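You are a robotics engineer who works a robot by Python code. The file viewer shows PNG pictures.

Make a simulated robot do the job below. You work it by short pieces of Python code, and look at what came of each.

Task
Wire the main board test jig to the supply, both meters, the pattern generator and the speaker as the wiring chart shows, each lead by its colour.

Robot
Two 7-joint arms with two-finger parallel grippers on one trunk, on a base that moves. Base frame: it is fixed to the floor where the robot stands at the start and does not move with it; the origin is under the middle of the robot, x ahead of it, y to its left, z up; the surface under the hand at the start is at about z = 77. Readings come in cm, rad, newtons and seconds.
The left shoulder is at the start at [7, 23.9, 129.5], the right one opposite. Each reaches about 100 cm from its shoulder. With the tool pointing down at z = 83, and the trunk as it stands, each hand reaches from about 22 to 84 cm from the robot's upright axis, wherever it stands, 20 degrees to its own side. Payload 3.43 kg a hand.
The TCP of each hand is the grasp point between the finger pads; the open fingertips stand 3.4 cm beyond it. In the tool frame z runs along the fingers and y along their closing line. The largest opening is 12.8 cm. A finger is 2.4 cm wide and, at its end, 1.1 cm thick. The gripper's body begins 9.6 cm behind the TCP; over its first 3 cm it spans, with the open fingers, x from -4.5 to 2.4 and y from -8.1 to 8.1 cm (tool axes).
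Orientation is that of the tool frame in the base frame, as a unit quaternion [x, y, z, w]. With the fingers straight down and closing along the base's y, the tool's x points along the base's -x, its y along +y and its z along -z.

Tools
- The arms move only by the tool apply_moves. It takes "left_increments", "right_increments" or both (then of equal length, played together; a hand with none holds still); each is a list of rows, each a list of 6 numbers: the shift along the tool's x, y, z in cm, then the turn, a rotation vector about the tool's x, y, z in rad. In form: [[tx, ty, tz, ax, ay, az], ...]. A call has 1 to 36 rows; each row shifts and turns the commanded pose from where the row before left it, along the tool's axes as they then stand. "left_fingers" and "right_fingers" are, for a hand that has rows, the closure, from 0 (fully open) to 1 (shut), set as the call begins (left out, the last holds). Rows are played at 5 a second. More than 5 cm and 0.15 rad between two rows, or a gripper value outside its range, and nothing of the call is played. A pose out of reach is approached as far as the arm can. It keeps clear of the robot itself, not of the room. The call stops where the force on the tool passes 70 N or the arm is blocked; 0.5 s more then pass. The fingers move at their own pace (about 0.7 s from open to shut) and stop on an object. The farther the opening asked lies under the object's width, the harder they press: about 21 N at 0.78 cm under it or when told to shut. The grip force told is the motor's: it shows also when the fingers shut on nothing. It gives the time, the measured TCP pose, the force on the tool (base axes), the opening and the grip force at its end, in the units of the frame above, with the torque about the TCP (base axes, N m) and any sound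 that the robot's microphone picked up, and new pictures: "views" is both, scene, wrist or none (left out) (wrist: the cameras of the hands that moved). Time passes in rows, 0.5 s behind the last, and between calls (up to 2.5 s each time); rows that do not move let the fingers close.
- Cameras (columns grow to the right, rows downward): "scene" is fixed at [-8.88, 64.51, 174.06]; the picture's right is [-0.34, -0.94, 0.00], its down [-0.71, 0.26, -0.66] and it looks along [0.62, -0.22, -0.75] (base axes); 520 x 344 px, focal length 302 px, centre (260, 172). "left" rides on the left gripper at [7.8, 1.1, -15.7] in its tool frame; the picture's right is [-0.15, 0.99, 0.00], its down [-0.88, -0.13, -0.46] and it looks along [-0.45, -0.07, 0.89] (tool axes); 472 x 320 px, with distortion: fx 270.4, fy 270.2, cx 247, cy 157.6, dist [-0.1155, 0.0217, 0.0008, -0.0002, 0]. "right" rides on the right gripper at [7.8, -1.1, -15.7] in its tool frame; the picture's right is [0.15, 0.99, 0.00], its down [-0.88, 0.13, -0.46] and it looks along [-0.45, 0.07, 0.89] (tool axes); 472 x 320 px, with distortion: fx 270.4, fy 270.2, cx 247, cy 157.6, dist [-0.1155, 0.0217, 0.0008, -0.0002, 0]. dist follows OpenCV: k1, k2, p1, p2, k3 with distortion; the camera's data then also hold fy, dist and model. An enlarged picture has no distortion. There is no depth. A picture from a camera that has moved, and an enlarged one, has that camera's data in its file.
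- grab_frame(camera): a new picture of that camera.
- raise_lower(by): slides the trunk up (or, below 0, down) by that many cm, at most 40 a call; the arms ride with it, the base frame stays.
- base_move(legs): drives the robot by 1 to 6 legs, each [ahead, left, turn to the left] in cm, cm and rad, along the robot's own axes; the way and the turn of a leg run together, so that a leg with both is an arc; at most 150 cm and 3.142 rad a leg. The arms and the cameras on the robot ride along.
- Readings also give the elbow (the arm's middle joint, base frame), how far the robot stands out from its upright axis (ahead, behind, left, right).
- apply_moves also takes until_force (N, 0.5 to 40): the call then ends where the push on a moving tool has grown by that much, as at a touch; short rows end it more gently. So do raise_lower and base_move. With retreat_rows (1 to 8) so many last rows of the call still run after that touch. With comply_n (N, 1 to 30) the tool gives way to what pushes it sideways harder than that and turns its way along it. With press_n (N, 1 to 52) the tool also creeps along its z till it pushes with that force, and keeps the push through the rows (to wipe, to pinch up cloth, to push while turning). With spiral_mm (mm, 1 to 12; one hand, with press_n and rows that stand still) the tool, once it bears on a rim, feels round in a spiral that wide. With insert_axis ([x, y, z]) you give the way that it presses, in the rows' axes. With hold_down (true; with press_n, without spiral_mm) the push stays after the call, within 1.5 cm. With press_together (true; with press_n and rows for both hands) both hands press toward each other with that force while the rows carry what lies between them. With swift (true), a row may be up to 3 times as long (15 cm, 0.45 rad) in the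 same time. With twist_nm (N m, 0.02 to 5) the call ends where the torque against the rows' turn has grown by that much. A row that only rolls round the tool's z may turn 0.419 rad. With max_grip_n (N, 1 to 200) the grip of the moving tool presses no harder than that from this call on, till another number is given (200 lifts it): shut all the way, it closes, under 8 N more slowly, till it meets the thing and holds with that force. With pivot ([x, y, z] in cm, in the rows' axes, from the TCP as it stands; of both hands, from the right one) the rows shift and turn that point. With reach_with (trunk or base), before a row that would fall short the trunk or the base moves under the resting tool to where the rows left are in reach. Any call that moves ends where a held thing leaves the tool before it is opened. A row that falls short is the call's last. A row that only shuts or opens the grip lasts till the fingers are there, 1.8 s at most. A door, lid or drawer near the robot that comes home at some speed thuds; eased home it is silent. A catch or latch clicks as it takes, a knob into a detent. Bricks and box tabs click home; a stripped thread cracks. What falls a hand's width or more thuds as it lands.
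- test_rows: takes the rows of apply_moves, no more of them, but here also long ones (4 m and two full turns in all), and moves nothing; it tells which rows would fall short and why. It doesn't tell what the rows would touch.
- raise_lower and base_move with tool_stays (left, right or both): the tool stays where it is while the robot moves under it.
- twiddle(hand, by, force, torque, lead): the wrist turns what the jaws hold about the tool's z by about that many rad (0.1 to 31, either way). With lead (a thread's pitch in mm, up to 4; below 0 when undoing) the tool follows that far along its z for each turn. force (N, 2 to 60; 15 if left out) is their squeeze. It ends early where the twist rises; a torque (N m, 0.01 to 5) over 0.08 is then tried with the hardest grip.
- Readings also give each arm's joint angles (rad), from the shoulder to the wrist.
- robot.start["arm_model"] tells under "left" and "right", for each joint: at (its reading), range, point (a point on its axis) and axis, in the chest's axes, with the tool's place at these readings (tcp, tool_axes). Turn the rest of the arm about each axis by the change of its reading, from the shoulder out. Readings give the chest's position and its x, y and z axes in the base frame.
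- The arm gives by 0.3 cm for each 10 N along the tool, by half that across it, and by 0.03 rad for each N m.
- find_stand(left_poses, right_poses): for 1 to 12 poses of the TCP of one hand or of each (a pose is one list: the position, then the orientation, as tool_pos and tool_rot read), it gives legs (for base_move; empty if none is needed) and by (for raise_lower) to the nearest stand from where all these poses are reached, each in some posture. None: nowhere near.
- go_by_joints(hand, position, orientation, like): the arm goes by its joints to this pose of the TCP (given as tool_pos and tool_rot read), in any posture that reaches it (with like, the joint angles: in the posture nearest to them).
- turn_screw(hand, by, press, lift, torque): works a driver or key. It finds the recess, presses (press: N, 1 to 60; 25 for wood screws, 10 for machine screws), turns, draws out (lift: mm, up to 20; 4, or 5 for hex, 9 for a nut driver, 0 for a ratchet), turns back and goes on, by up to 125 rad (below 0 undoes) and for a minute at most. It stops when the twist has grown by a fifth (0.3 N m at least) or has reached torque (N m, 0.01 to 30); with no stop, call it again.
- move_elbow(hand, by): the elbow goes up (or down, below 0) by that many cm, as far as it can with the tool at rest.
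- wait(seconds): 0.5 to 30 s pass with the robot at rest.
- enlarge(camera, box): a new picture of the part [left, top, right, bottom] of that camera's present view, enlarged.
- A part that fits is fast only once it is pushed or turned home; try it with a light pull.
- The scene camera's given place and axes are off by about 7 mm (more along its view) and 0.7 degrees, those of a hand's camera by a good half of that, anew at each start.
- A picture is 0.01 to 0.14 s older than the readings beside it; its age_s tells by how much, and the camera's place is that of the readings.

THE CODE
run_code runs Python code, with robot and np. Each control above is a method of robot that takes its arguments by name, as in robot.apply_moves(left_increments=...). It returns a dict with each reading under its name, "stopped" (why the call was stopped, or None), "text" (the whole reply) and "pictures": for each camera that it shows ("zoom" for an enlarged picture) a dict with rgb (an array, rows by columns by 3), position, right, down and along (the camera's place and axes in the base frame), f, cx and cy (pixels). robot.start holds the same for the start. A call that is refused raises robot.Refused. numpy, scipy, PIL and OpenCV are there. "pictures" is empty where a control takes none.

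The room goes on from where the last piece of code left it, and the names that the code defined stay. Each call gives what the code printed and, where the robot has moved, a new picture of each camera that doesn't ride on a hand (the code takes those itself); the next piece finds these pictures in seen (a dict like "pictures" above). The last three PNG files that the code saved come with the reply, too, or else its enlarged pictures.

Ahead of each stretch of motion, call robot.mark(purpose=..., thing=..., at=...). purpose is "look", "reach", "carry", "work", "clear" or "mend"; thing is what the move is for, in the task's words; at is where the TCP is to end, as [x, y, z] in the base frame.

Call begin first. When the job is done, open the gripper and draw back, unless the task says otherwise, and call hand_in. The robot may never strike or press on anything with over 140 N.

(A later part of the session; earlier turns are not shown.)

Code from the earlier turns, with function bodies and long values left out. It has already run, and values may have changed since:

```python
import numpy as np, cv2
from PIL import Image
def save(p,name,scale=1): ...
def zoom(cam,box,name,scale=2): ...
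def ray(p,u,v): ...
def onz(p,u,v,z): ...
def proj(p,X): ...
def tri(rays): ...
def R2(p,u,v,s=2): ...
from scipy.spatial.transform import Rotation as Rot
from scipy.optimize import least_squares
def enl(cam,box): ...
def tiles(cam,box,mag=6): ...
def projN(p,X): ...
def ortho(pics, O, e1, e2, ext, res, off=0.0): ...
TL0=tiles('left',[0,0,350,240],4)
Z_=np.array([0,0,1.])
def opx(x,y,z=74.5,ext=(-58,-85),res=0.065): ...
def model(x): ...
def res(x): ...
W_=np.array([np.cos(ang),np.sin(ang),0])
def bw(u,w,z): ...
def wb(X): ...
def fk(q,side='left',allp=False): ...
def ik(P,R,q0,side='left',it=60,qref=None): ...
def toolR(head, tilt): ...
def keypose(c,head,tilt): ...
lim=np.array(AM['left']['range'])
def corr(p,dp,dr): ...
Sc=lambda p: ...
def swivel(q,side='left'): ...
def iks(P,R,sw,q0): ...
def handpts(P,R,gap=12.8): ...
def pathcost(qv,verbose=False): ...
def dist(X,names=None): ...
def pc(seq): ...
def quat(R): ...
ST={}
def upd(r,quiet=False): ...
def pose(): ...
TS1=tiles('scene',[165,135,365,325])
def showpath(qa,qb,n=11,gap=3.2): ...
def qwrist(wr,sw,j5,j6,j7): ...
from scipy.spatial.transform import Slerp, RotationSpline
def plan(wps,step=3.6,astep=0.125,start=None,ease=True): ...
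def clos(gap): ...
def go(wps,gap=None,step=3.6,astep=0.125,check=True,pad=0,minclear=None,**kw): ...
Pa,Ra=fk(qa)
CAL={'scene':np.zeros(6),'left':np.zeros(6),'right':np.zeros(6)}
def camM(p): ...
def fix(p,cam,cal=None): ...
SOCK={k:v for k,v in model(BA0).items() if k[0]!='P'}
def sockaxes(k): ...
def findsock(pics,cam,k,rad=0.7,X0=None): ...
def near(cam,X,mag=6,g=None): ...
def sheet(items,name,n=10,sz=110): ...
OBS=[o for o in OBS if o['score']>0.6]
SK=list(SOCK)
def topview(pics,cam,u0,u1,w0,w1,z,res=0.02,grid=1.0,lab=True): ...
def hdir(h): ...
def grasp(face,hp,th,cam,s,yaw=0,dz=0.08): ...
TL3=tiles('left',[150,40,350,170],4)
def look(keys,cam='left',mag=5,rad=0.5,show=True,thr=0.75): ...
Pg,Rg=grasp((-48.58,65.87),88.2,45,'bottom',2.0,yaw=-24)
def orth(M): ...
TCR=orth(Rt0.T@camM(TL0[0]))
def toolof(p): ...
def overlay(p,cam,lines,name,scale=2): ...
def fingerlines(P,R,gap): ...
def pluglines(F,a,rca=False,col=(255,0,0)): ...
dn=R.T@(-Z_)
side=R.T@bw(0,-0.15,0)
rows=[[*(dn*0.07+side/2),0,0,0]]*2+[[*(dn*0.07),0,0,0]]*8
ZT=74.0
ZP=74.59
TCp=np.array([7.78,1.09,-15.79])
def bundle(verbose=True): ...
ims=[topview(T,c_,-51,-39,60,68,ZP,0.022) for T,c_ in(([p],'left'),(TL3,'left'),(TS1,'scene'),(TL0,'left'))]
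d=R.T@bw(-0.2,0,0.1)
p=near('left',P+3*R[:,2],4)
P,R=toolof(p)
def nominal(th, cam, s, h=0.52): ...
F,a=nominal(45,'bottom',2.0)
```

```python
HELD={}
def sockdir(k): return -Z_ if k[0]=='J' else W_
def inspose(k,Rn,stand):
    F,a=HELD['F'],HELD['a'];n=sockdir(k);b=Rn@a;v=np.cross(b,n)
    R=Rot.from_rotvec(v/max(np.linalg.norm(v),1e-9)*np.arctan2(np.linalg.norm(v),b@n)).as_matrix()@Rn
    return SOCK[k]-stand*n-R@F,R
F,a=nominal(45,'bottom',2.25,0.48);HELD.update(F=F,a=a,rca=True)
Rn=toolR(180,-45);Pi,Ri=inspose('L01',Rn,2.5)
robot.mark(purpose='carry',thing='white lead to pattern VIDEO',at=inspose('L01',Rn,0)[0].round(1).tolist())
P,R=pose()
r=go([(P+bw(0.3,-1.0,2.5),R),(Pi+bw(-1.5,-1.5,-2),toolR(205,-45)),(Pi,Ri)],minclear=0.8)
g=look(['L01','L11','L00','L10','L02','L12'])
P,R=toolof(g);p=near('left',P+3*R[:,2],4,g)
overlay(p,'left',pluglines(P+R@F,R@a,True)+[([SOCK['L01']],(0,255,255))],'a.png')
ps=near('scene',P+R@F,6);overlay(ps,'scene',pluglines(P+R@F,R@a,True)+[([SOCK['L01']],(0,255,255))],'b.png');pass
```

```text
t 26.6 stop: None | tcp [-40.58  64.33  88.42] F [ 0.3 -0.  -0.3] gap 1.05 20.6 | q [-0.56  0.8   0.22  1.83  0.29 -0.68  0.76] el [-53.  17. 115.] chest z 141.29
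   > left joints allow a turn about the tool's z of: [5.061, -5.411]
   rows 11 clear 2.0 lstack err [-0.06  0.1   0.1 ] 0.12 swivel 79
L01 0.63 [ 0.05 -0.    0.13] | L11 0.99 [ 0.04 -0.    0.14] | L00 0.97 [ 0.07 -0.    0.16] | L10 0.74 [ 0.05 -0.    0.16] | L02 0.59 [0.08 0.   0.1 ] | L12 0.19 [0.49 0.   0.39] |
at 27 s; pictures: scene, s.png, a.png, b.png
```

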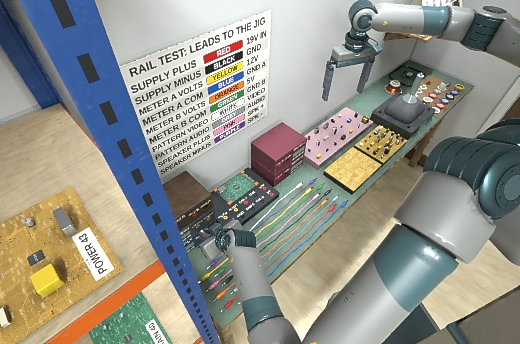

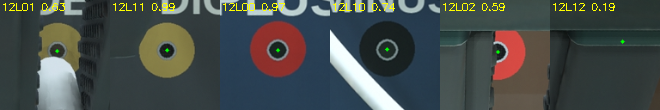

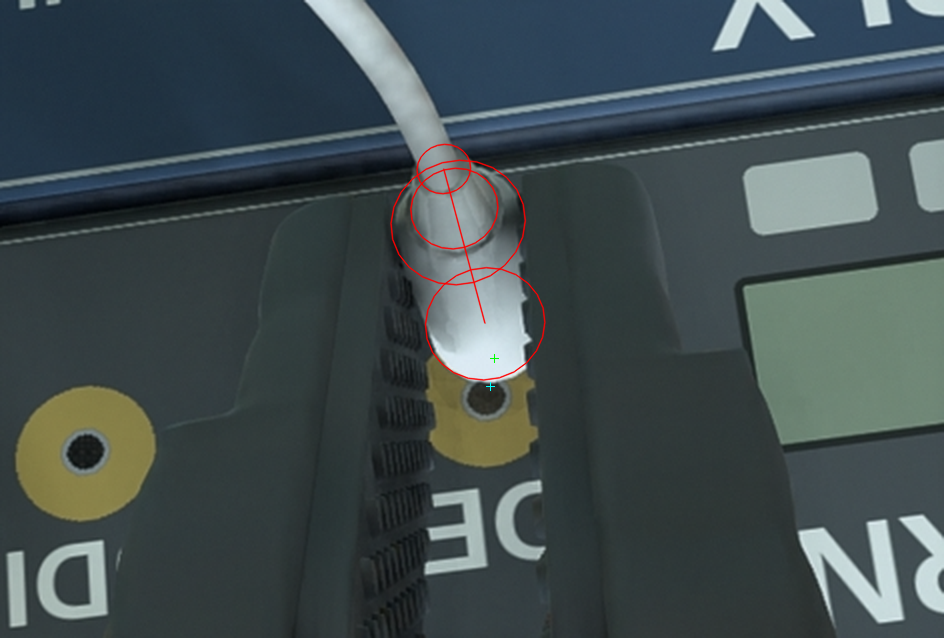

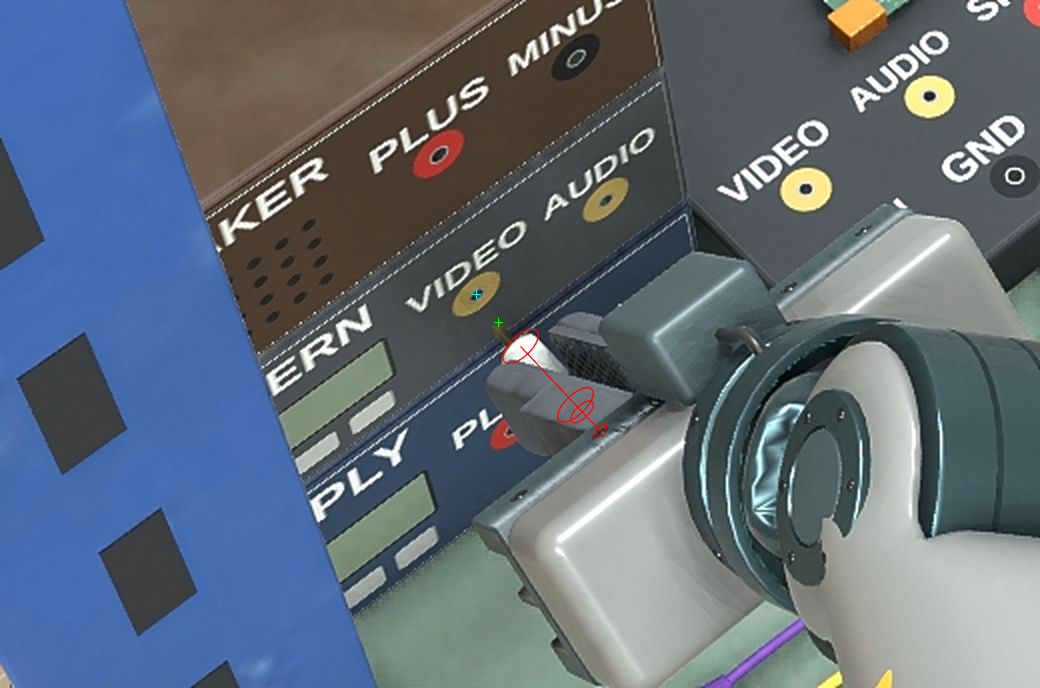

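```python
def push(k,Sv,PR,force=10,over=0.25,fine=0.2,**kw):
    # Sv: socket as seen, PR: tool pose of that same picture
    P,R=PR;n=sockdir(k);F=P+R@HELD['F'];e=Sv-F;dist_=e@n;lat=e-dist_*n
    pin=1.05 if HELD['rca'] else 1.6;free=max(dist_-pin-0.25,0.05)
    print('lateral',wb(lat).round(2),'to go',round(dist_,2))
    n1=max(2,int(np.ceil(free/0.45)));rest=dist_-free+over;n2=int(np.ceil(rest/fine))
    rows=[[*(R.T@(free/n1*n+(lat/(n1-1) if i<n1-1 else 0))),0,0,0] for i in range(n1)]+[[*(R.T@(rest/n2*n)),0,0,0]]*n2
    r=upd(robot.apply_moves(left_increments=rows,until_force=force,**kw))
    P2,R2=pose();e=Sv-(P2+R2@HELD['F']);print('left to go',round(e@n,2),'lat',wb(e-(e@n)*n).round(2),'torque',wb(r['left_torque']))
    return r
robot.mark(purpose='work',thing='white plug into pattern VIDEO',at=inspose('L01',Rn,0)[0].round(1).tolist())
r=push('L01',SOCK['L01']+bw(0.05,0,0.13),toolof(g),force=9)
P,R=pose();p=near('left',P+3*R[:,2],4);P,R=toolof(p)
overlay(p,'left',pluglines(P+R@F,R@a,True)+[([SOCK['L01']],(0,255,255))],'a.png')
ps=near('scene',P+R@F,6);save(ps,'b.png',2)
```

```text
lateral [ 0.19  0.   -0.03] to go 2.31
t 29.3 stop: stopped in row 11 (left hand): the force on the tool changed by as much as was asked; the commanded pose now lies on the row's line, as far along as the tool got | tcp [-40.39  66.29  88.32] F [-1.2 -2.1  0.1] gap 1.04 20.8 | q [-0.5   0.82  0.18  1.79  0.31 -0.7   0.75] el [-52.  19. 115.] chest z 141.29
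   > left joints allow a turn about the tool's z of: [5.061, -5.411]
   > stopped in row 11 (left hand): the force on the tool changed by as much as was asked; the commanded pose now lies on the row's line, as far along as the tool got
left to go 0.47 lat [-0.06  0.    0.16] torque [-0.054  0.002  0.   ]
at 29 s; pictures: scene, a.png, b.png
```

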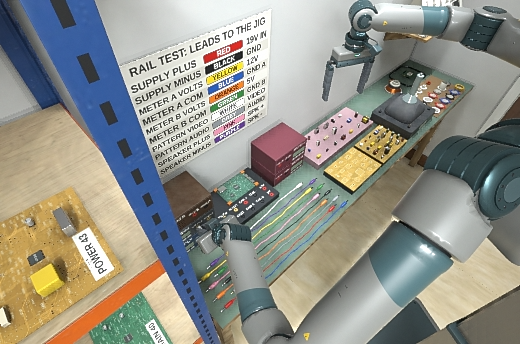

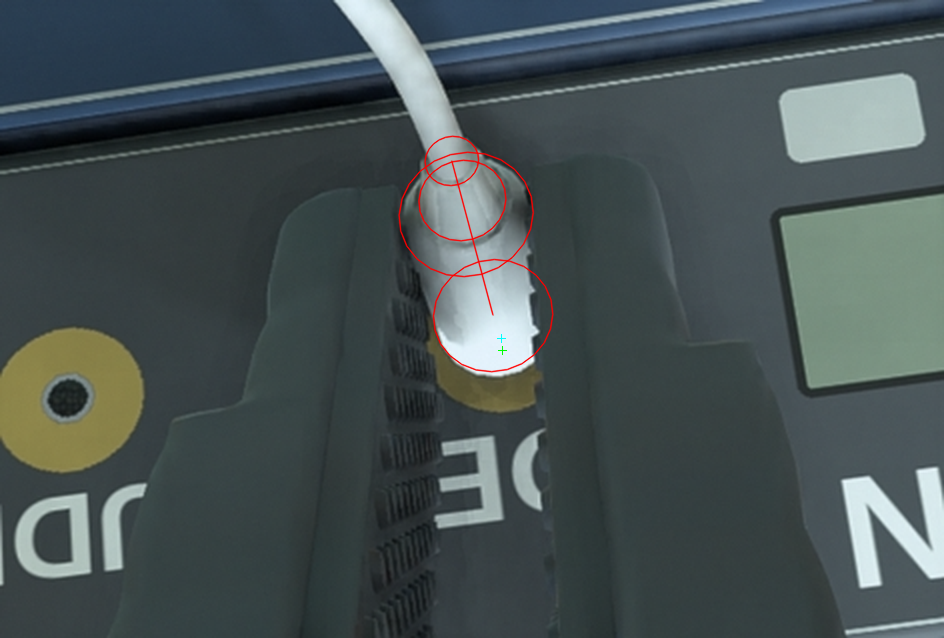

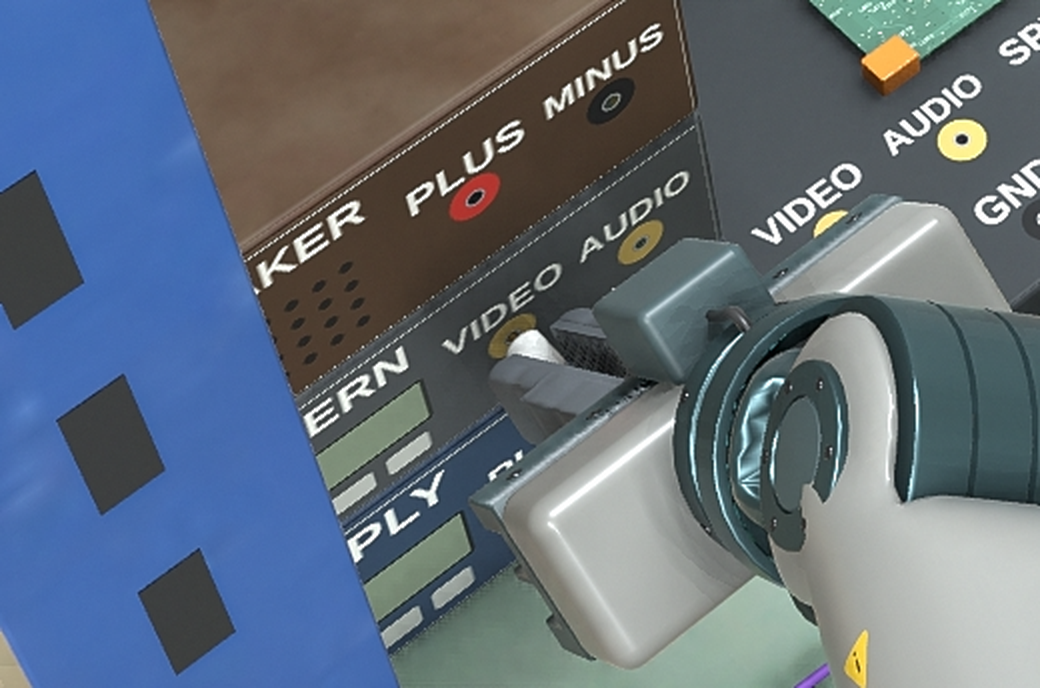

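```python
P,R=pose();n=R.T@W_
r=upd(robot.apply_moves(left_increments=[[*(n*0.12),0,0,0]]*9,until_force=17))
P2,R2=pose();print('moved',wb(P2-P),'left',(SOCK['L01']-P2-R2@F)@W_,wb(r['left_torque']))
p=near('left',P+3*R[:,2],4);P,R=toolof(p)
overlay(p,'left',pluglines(P+R@F,R@a,True)+[([SOCK['L01']],(0,255,255))],'a.png')
ps=near('scene',P+R@F,6);save(ps,'b.png',2)
o=findsock([ps],'scene','L02');print(wb(o['X']-SOCK['L02']),o['score'])
```

```text
t 31.5 stop: None | tcp [-40.46  66.73  88.27] F [ -1.3 -13.4   3.2] gap 1.04 20.9 | q [-0.48  0.83  0.17  1.77  0.34 -0.7   0.74] el [-52.  20. 115.] chest z 141.35
   > left joints allow a turn about the tool's z of: [5.061, -5.411]
   > heard: snap
moved [-0.063  0.445 -0.05 ] left 0.04335507015560813 [-0.261  0.029  0.09 ]
[-0.003  0.    -0.009] 0.9442745294092203
at 32 s; pictures: scene, a.png, b.png
```

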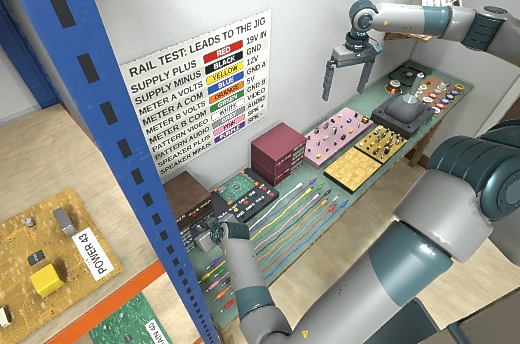

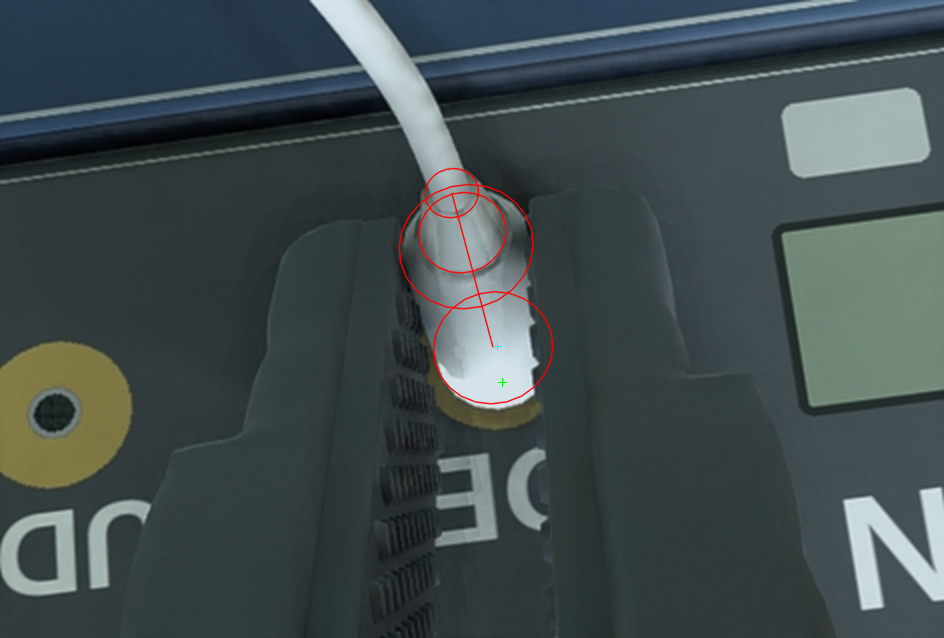

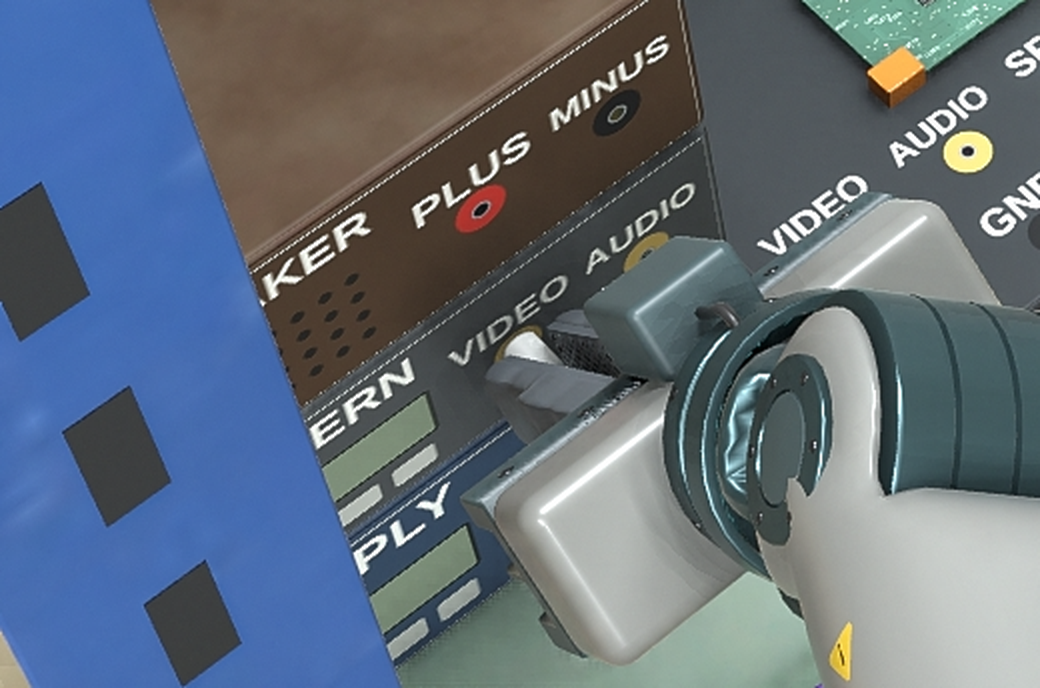

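```python
P,R=pose();n=R.T@W_
r=upd(robot.apply_moves(left_increments=[[*(-n*0.25),0,0,0]]*2))
P2,R2=pose();print('moved',wb(P2-P),'left',(SOCK['L01']-P2-R2@F)@W_,wb(r['left_torque']))
# fit how the arm shares motion among its joints
def simik(q0,poses,wts,k0=0,qr=None,sub=3):
    q=np.array(q0,float);Pm,Rm=fk(q);Wi=np.diag(1/np.array(wts));out=[]
    for P,R in poses:
        for it in range(sub):
            p_,r_,pts,axs=fk(q,allp=True)
            e=np.r_[(P-p_)/100,Rot.from_matrix(R@r_.T).as_rotvec()]/(sub-it)
            J=np.r_[np.cross(axs,p_-pts).T/100,axs.T];Ji=Wi@J.T@np.linalg.inv(J@Wi@J.T+1e-6*np.eye(6))
            q=q+Ji@e
            if k0: q=q+(np.eye(7)-Ji@J)@(qr-q)*k0
        out.append(q.copy())
    return out
qA=np.array([-0.01,0.32,0.32,1.36,-0.47,-1.2,1.36]);PA,RA=fk(qA)
rows,posesA=plan([(PA+bw(0.3,-1.0,2.5),RA),(Pi+bw(-1.5,-1.5,-2),toolR(205,-45)),(Pi,Ri)],start=(PA,RA))
qB=np.array([-0.24,0.22,0.14,2.29,-0.56,-1.73,1.06]);rows,posesB=plan([(Pg+bw(4,-4,10),Rg),(Pg+bw(1.2,-0.9,3.0),Rg)],start=fk(qB))
qC=np.array([1.31,0,1.33,1.86,1.77,1.87,1.34]);rows,posesC=plan([(Pa,Ra)],start=fk(qC))
for wts in([1]*7,[2,2,2,2,1,1,1],[1,1,1,1,2,2,2]):
    print(simik(qA,posesA,wts)[-1],simik(qB,posesB,wts)[-1],simik(qC,posesC,wts)[-1])
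print('real [-0.56 0.8 0.22 1.83 0.29 -0.68 0.76] [-0.05 0.3 0.32 1.51 -0.45 -1.32 1.32] [1.32 -0.3 2.32 2.08 1.14 -1.09 1.7]')
```

```text
t 32.2 stop: None | tcp [-40.46  66.72  88.25] F [-1.3 -7.2  1.1] gap 1.04 21.3 | q [-0.48  0.83  0.18  1.78  0.33 -0.7   0.74] el [-53.  20. 115.] chest z 141.34
   > left joints allow a turn about the tool's z of: [5.061, -5.411]
moved [-0.004 -0.009 -0.02 ] left 0.04419925858926692 [-0.176  0.024  0.   ]
[-0.548  0.808  0.204  1.818  0.29  -0.683  0.765] [-0.035  0.309  0.32   1.496 -0.451 -1.317  1.319] [ 0.201 -0.328  0.865  2.064  2.26   0.292  1.263]
[-0.507  0.692  0.3    1.818  0.369 -0.731  0.548] [-0.04   0.325  0.3    1.496 -0.438 -1.326  1.338] [ 0.293 -0.392  0.99   2.064  2.609  0.204  0.851]
[-0.571  0.901  0.125  1.818  0.214 -0.654  0.947] [-0.03   0.294  0.34   1.496 -0.464 -1.308  1.3  ] [ 0.047 -0.167  0.636  2.064  2.023  0.525  1.632]
real [-0.56 0.8 0.22 1.83 0.29 -0.68 0.76] [-0.05 0.3 0.32 1.51 -0.45 -1.32 1.32] [1.32 -0.3 2.32 2.08 1.14 -1.09 1.7]
at 32 s; pictures: scene
```

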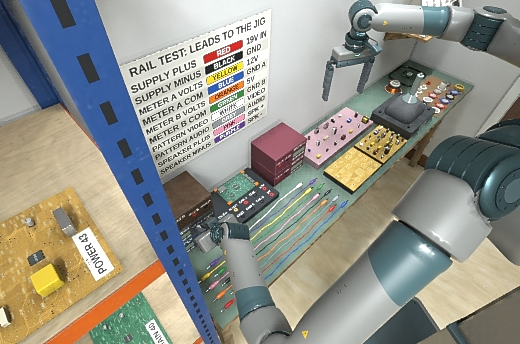

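```python
r=upd(robot.apply_moves(left_increments=[[*(-n*0.15),0,0,0]]*4,until_force=9.5))
P2,R2=pose();print('moved',wb(P2-P),'left',(SOCK['L01']-P2-R2@F)@W_,wb(r['left_torque']))
```

```text
t 33.3 stop: None | tcp [-40.47  66.68  88.24] F [-1.3  5.7 -2.5] gap 1.04 21.2 | q [-0.49  0.82  0.19  1.78  0.32 -0.69  0.74] el [-52.  20. 115.] chest z 141.27
   > left joints allow a turn about the tool's z of: [5.061, -5.411]
moved [-0.011 -0.05  -0.03 ] left 0.04868875348489197 [0.031 0.019 0.04 ]
at 33 s; pictures: scene
```

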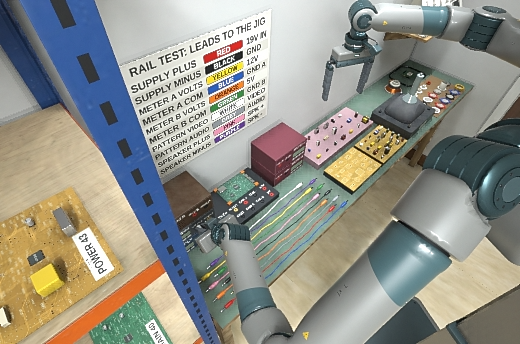

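```python
def seeplug(u,w,cams=('scene','right'),hw=5,name='a.png',z=None,res=0.02):
    ims=[];z=ZP if z is None else z
    for cam in cams:
        p=near(cam,bw(u,w,z),{'scene':6,'right':5,'left':2.5}[cam])
        if p is None: continue
        ims.append(topview([p],cam,round(u-hw),round(u+hw),round(w-hw*0.8),round(w+hw*0.8),z,res))
    Image.fromarray(np.hstack(ims)).save(name)
seeplug(6,62)
ims=[topview(TS1,'scene',-52,-38,43,68,ZP,0.025),topview(TS1,'scene',2,16,43,68,ZP,0.025)]
Image.fromarray(np.hstack(ims)).save('b.png')
zoom('scene',[170,165,370,320],'c.png');pass
```

```text
at 33 s; pictures: a.png, b.png, c.png
```

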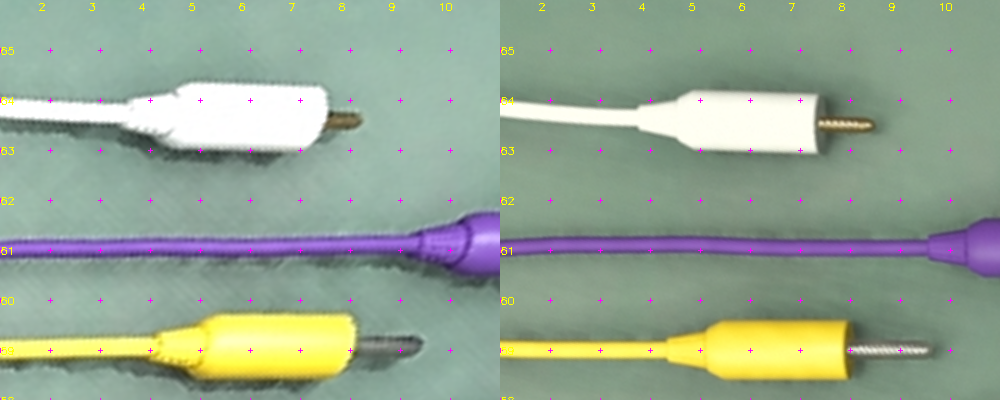

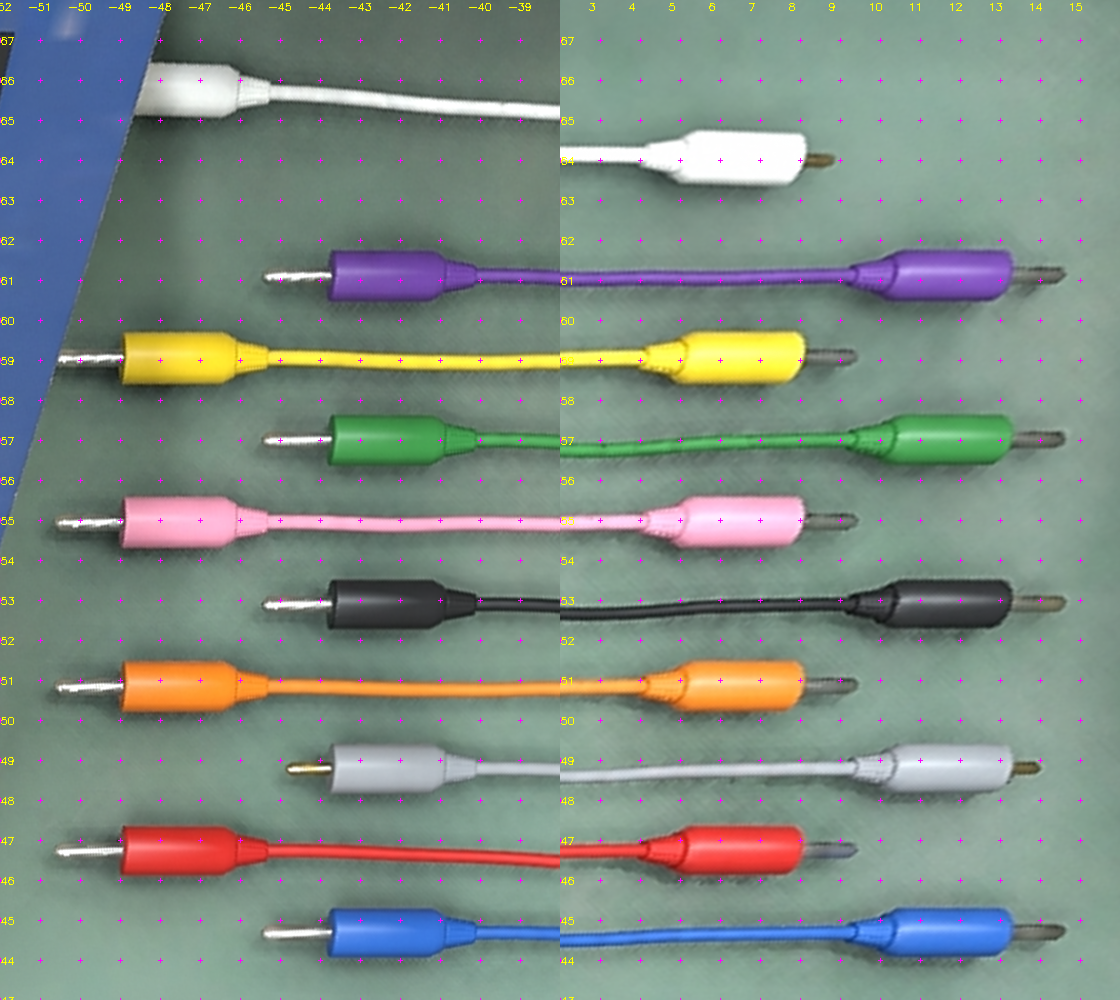

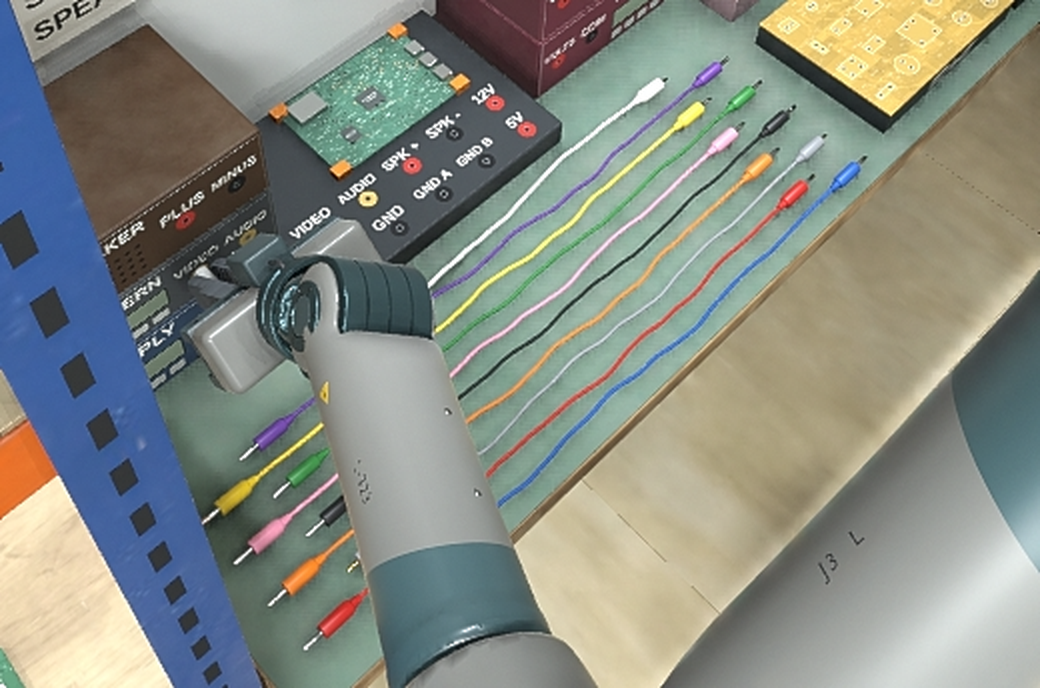

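```python
def handpts(P,R,gap=3):
    h=gap/2+1.2
    loc=[(x,y,3.4) for x in(-1.2,1.2) for y in(-h,h)]+[(x,y,z) for x in(-2.6,2.6) for y in(-6.5,0,6.5) for z in(-9.6,-14.5)]+[(-4.6,y,z) for y in(-1.5,1.5) for z in(-9.6,-13)]+[(9.5,y,z) for y in(-.5,2.7) for z in(-14,-17.5)]
    return P+np.array(loc)@R.T
def sim(wps,q0=None,start=None,show=True):
    rows,poses=plan(wps,start=start);q0=ST['left_joint angles'] if q0 is None else q0
    Q=np.array(simik(q0,poses,[1]*7));marg=np.minimum(Q-lim[:,0],lim[:,1]-Q).min(0)
    rk=1e9;tb=1e9
    for q in Q:
        pts=fk(q,allp=True)[2];X=[pts[3]+(pts[5]-pts[3])*t for t in np.linspace(0,1,6)]
        rk=min(rk,dist(X,['rack'])[0]);tb=min(tb,dist(X,['table','lstack','meters','wall'])[0])
    cl=min(dist(handpts(P,R,3),['lstack','meters','wall','rack','jig']) for P,R in poses)
    if show: print('sim rows',len(rows),'q',Q[-1].round(2),'sw',[round(swivel(q)) for q in Q[::max(1,len(Q)//5)]],round(swivel(Q[-1])),'limit margin',marg.min().round(2),'j',marg.argmin()+1,'|j6|min',np.abs(Q[:,5]).min().round(2),'forearm-rack',round(rk,1),'other',round(tb,1),'hand',round(cl[0],1),cl[1])
    return Q[-1],poses[-1]
Pg,Rg=grasp((7.25,63.58),268,55,'top',1.8)
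P,R=pose()
w1=[(P-2.0*R[:,2],R),(P-5*R[:,2]+bw(0,-1,2),R)]
w2=[(bw(-20,58,92),toolR(225,0)),(Pg+bw(-3,-2,8),toolR(262,48)),(Pg+bw(-0.8,0,2.5),Rg)]
q_,st=sim(w1);q_,st=sim(w2,q_,st)
HELD2=dict(zip('Fa',nominal(55,'top',1.8)));Hs=dict(HELD);HELD.update(HELD2)
Pj,Rj=inspose('J01',toolR(205,-35),2.5);HELD.update(Hs)
w3=[(Pg+bw(-1,-1,5),Rg),(bw(-10,60,92),toolR(245,10)),(Pj+bw(2,-3,6),Rj),(Pj,Rj)]
q_,st=sim([(Pg,Rg)],q_,st);q_,st=sim(w3,q_,st)
```

```text
sim rows 3 q [-0.68  0.83  0.34  2.    0.33 -0.79  0.79] sw [78, 80, 81] 81 limit margin 0.48 j 1 |j6|min 0.72 forearm-rack 10.6 other 23.9 hand 2.0 lstack
sim rows 20 q [ 0.27  0.09  0.38  1.14  0.94 -1.49  1.45] sw [78, 59, 39, 21, 6] -2 limit margin 0.04 j 6 |j6|min 0.9 forearm-rack 11.8 other 16.1 hand 1.6 meters
sim rows 1 q [ 0.3   0.09  0.38  1.03  0.94 -1.43  1.38] sw [-3] -3 limit margin 0.49 j 2 |j6|min 1.43 forearm-rack 38.9 other 15.2 hand 0.8 meters
sim rows 20 q [ 0.02  0.71 -0.3   1.69  0.09 -1.27  1.28] sw [-2, 8, 22, 39, 56] 59 limit margin -0.01 j 6 |j6|min 1.27 forearm-rack 14.4 other 15.7 hand 1.2 meters
at 33 s; pictures: none, as the robot has not moved
```

```python
def mid(Ra,Rb,t): return Slerp([0,1],Rot.from_matrix(np.array([Ra,Rb])))(t).as_matrix()
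P,R=pose()
w1=[(P-2.0*R[:,2],R),(P-5*R[:,2]+bw(0,-1,2),R)]
w2=[(bw(-20,60,91),mid(R,Rg,0.45)),(Pg+bw(-3,-1.5,7),mid(R,Rg,0.92)),(Pg+bw(-0.8,0,2.5),Rg)]
q_,st=sim(w1+w2)
w3=[(Pg+bw(-1,-1,4),Rg),(bw(-11,61,87),mid(Rg,Rj,0.5)),(Pj+bw(2,-3,4),Rj),(Pj,Rj)]
q_,st=sim([(Pg,Rg)],q_,st);q_,st=sim(w3,q_,st)
def release(gap=2.4):
    return upd(robot.apply_moves(left_increments=[[0]*6],left_fingers=clos(gap)),quiet=True)
robot.mark(purpose='clear',thing='white plug in pattern VIDEO',at=w1[-1][0].round(1).tolist())
r=release();print(r['left_finger_gap'],r['left_force'],r['text'][-100:])
r=go(w1)
robot.mark(purpose='reach',thing="white lead's right plug",at=Pg.round(1).tolist())
r=go(w2,gap=2.1,minclear=0.7)
seeplug(6,63,cams=('left','scene'))
zoom('scene',[170,165,300,290],'c.png');pass
```

```text
sim rows 21 q [ 0.24  0.22  0.14  1.14  1.16 -1.34  1.54] sw [78, 77, 59, 42, 26, 15] 15 limit margin 0.46 j 4 |j6|min 0.72 forearm-rack 10.5 other 16.1 hand 1.6 meters
sim rows 1 q [ 0.27  0.21  0.13  1.03  1.16 -1.3   1.46] sw [13] 13 limit margin 0.61 j 2 |j6|min 1.3 forearm-rack 34.6 other 15.2 hand 0.8 meters
sim rows 19 q [ 0.05  0.76 -0.39  1.69  0.12 -1.26  1.36] sw [14, 23, 32, 42, 51, 61, 65] 65 limit margin 0.44 j 6 |j6|min 1.26 forearm-rack 13.0 other 15.8 hand 1.2 lstack
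2.44 [-0.5, -0.7, -0.1] 44, 0.25, 141.45]
chest axes: [[1.0, 0.0001, -0.003], [-0.0001, 1.0, -0.0021], [0.003, 0.0021, 1.0]]
t 35.6 stop: None | tcp [-40.42  61.61  93.67] F [0.6 0.1 0.5] gap 2.44 0.0 | q [-0.7   0.82  0.35  2.01  0.33 -0.78  0.78] el [-55.  15. 118.] chest z 141.45
   > left joints allow a turn about the tool's z of: [5.061, -5.585]
   rows 3 clear 2.1 lstack err [ 0.04 -0.54 -0.11] 0.28 swivel 81
t 40.1 stop: None | tcp [ 2.4  63.95 79.45] F [ 0.5 -0.2  0.1] gap 2.01 0.0 | q [ 0.24  0.2   0.19  1.14  1.12 -1.37  1.52] el [-22.  32. 102.] chest z 141.47
   > left joints allow a turn about the tool's z of: [4.538, -1.571]
   rows 19 clear 1.6 meters err [-0.15  0.23 -0.06] 0.28 swivel 12
at 40 s; pictures: scene, a.png, c.png
```

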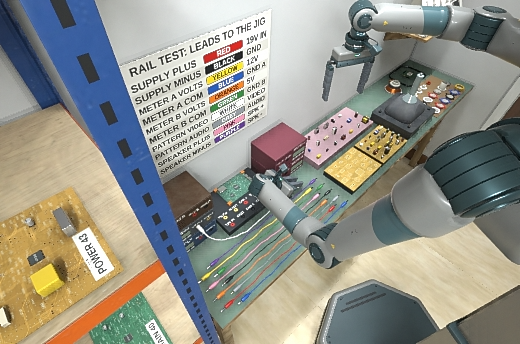

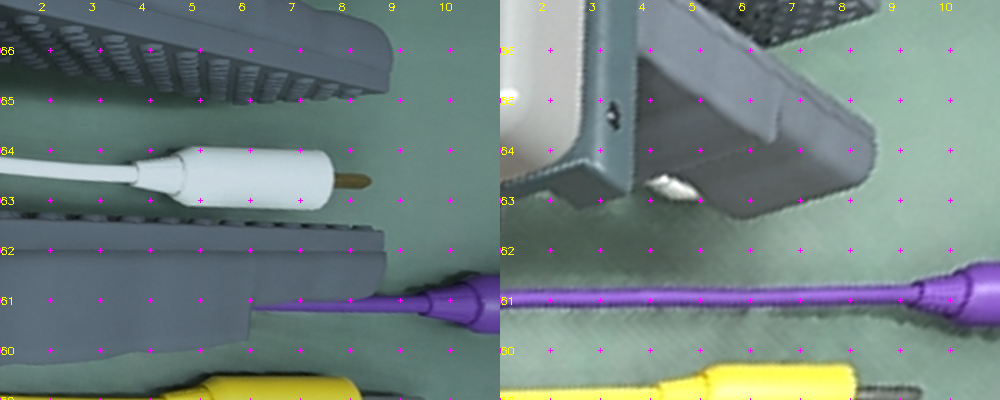

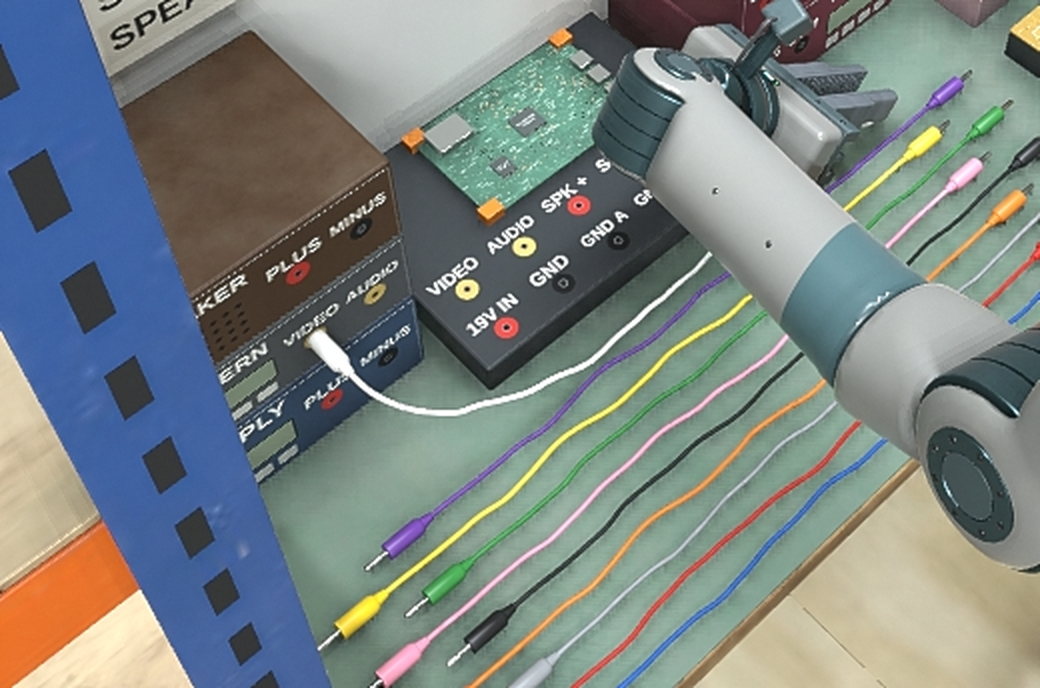

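```python
def settled():
    g=robot.grab_frame(camera='left')['pictures']['left'];return toolof(g)
def descend(Pg,Rg,th,cam,s,rca,close=True,up=0.07):
    P,R=settled();dR=Rot.from_matrix(R.T@Rg).as_rotvec()
    d=Pg+0.25*Z_-P;n1=max(3,int(np.ceil(np.linalg.norm(d)/0.48)));hz=d-d[2]*Z_;rows=[];Rc=R
    nh=max(1,n1-2)
    for i in range(n1):
        dr=dR/nh if i<nh else np.zeros(3)
        rows.append([*(Rc.T@((hz/nh if i<nh else 0)+d[2]/n1*Z_)),*dr]);Rc=Rc@Rot.from_rotvec(dr).as_matrix()
    dn=Rc.T@(-Z_);rows+=[[*(dn*0.09),0,0,0]]*8+[[*(-dn*up),0,0,0]]
    r=upd(robot.apply_moves(left_increments=rows,until_force=2.2,retreat_rows=1))
    P,R=settled();cx=-1.2 if cam=='top' else 1.2;C=wb(P+R@[cx,0,3.4]);print('corner',C.round(2),'err',wb(P-Pg).round(2))
    F,a=nominal(th,cam,s,0.53);HELD.update(F=F,a=a,rca=rca,th=th,cam=cam,s=s)
    if not close or C[2]>ZT+0.25: print('NOT CLOSED');save(near('left',P+3*R[:,2],4),'a.png',2);return False
    return grip()
def grip():
    r=upd(robot.apply_moves(left_increments=[[0]*6],left_fingers=1.0),quiet=True);print('gap',r['left_finger_gap'],r['left_gripper_force'],wb(r['left_force']).round(1))
    P,R=pose();p=near('left',P+R@HELD['F']-R@HELD['a'],4);P,R=toolof(p);HELD['pic']=p
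    overlay(p,'left',pluglines(P+R@HELD['F'],R@HELD['a'],HELD['rca']),'a.png')
    return 0.85<r['left_finger_gap']<1.15
Pg,Rg=grasp((7.35,63.42),268.3,55,'top',1.8)
descend(Pg,Rg,55,'top',1.8,True)
```

```text
t 43.8 stop: None | tcp [ 3.39 63.8  77.03] F [ 0.2 -0.4  0.2] gap 2.01 0.1 | q [ 0.26  0.18  0.18  1.05  1.12 -1.33  1.45] el [-21.  32. 102.] chest z 141.47
   > left joints allow a turn about the tool's z of: [4.538, -2.618]
   > a touch in row 13; it went on from row 14
corner [ 5.6  63.63 74.06] err [ 0.05  0.16 -0.02]
gap 1.06 21.5 [-0.4 -0.8  0.3]
at 44 s; pictures: scene, a.png
```

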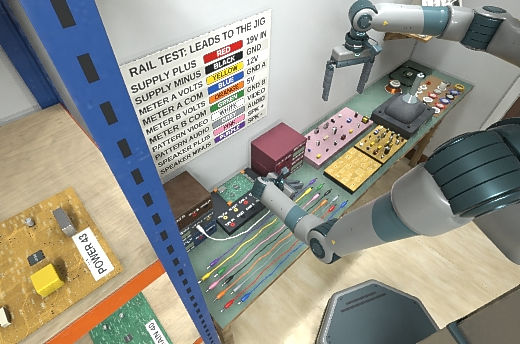

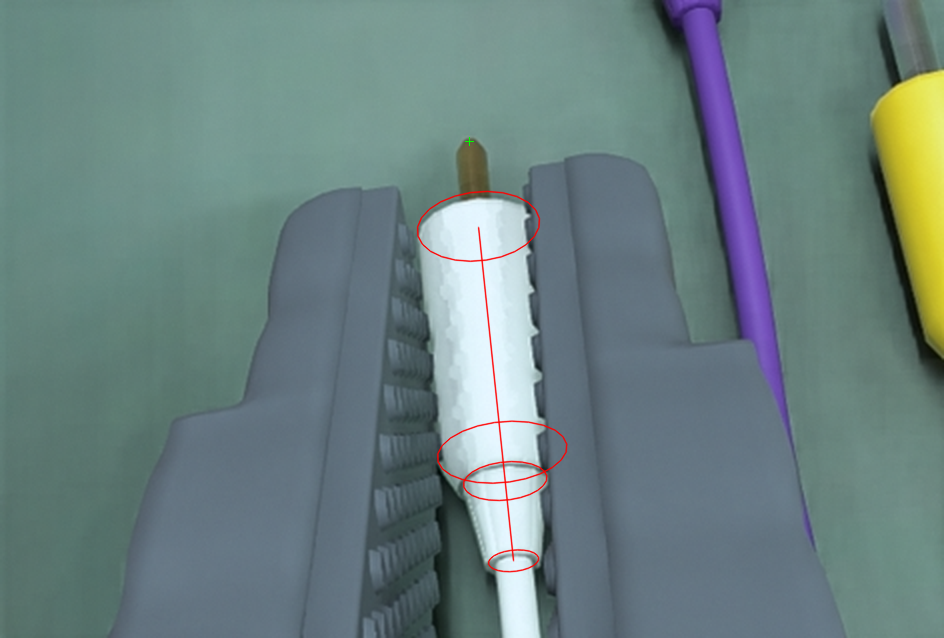

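```python
P,R=pose();Pj,Rj=inspose('J01',toolR(210,-35),2.4)
robot.mark(purpose='carry',thing='white lead to jig VIDEO',at=inspose('J01',Rj,0)[0].round(1).tolist())
w3=[(P+bw(-1,-1,4),R),(bw(-14,61,87),mid(R,Rj,0.65))]
r=go(w3,minclear=0.6)
zoom('scene',[170,150,330,290],'c.png');save(robot.grab_frame(camera='left')['pictures']['left'],'a.png',2);zoom('right',[250,0,472,150],'b.png');pass
```

```text
t 47.5 stop: None | tcp [-13.99  61.04  86.95] F [-0.4 -0.2  0.1] gap 1.06 21.0 | q [ 0.06  0.56 -0.18  1.89  0.49 -1.62  1.6 ] el [-37.  30. 105.] chest z 141.47
   > left joints allow a turn about the tool's z of: [5.411, -2.269]
   rows 12 clear 1.1 meters err [ 0.01  0.04 -0.05] 0.17 swivel 42
at 47 s; pictures: scene, c.png, a.png, b.png
```

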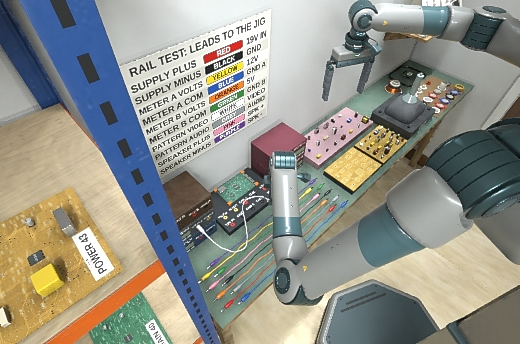

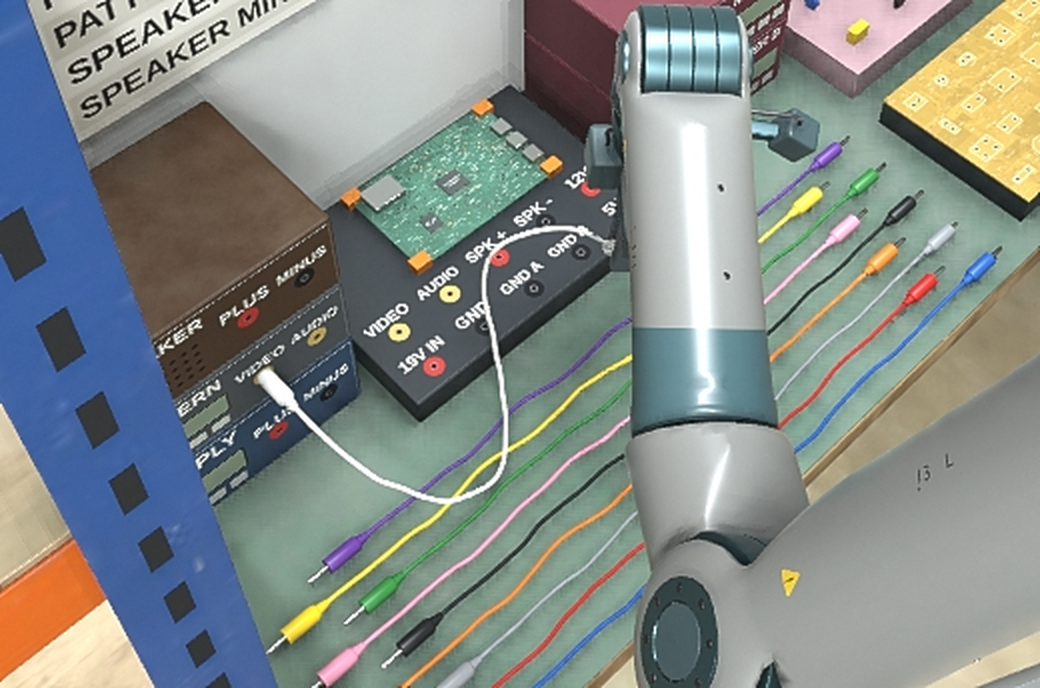

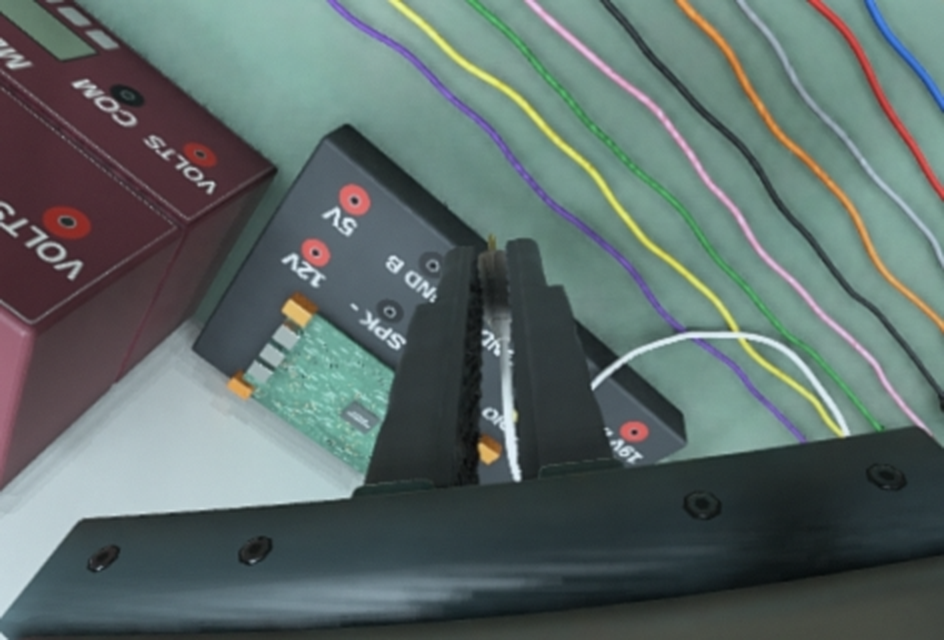

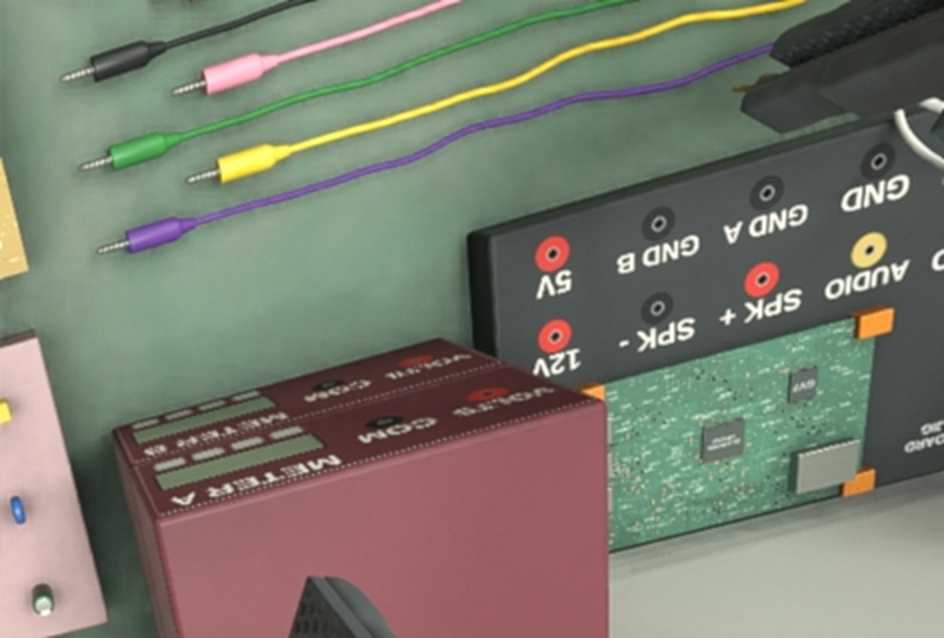

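```python
look(['J40','J41','J31','J00','M00','M10','M01'],show=False);bundle(False)
Pj,Rj=inspose('J01',toolR(210,-35),2.4)
r=go([(Pj+bw(3,-3,4),mid(pose()[1],Rj,0.85)),(Pj,Rj)],minclear=0.6)
def aim(k,others=(),mag=4):
    g=look([k]+list(others),show=True);P,R=toolof(g);F=P+R@HELD['F'];a=R@HELD['a']
    p=near('left',F,mag,g);L=pluglines(F,a,HELD['rca'])+[([SOCK[k]],(0,255,255))]
    i1=overlay(p,'left',L,None);ps=near('scene',F,6);i2=overlay(ps,'scene',L,None)
    Image.fromarray(np.hstack([i1[:,172:772],i2[24:664,220:820]])).save('a.png')
    return g
g=aim('J01',['J00','J11','J10'])
zoom('scene',[170,150,330,290],'c.png');pass
```

```text
J40 0.98 [-0.01 -0.15  0.  ] | J41 0.93 [-0.   -0.15  0.  ] | J31 0.97 [-0.   -0.15  0.  ] | J00 0.96 [-0.05 -0.12  0.  ] | M00 0.97 [ 0.09  0.   -0.21] | M10 0.97 [ 0.12  0.   -0.22] | M01 0.97 [ 0.09 -0.   -0.15] | 
cost 13.6 n 85 left [-0.02 -0.33  0.4 ] [-3.4  1.6  3. ] J00[-28.35  67.25  76.99] J41[-7.51 71.41 77.  ] L01[-40.45  70.51  85.56] M11[ 4.59 70.38 86.33]
t 49.5 stop: None | tcp [-27.27  69.28  83.38] F [-0.3 -0.3 -0.2] gap 1.06 20.9 | q [ 0.05  0.72 -0.36  1.68  0.08 -1.33  1.4 ] el [-42.  32. 109.] chest z 141.49
   > left joints allow a turn about the tool's z of: [5.585, -2.793]
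   rows 7 clear 2.2 lstack err [-0.13 -0.08  0.09] 0.26 swivel 61
J01 0.91 [-0.13  0.05  0.  ] | J00 0.95 [-0.13  0.04  0.  ] | J11 0.93 [-0.11  0.05  0.  ] | J10 0.97 [-0.11  0.05  0.  ] | 
Traceback (most recent call last):
  File "code44", line 10, in <module>
    g=aim('J01',['J00','J11','J10'])
  File "code44", line 8, in aim
    Image.fromarray(np.hstack([i1[:,172:772],i2[24:664,220:820]])).save('a.png')
                    ~~~~~~~~~^^^^^^^^^^^^^^^^^^^^^^^^^^^^^^^^^^^^
ValueError: all the input array dimensions except for the concatenation axis must match exactly, but along dimension 0, the array at index 0 has size 638 and the array at index 1 has size 640
at 50 s; pictures: scene, s.png
```

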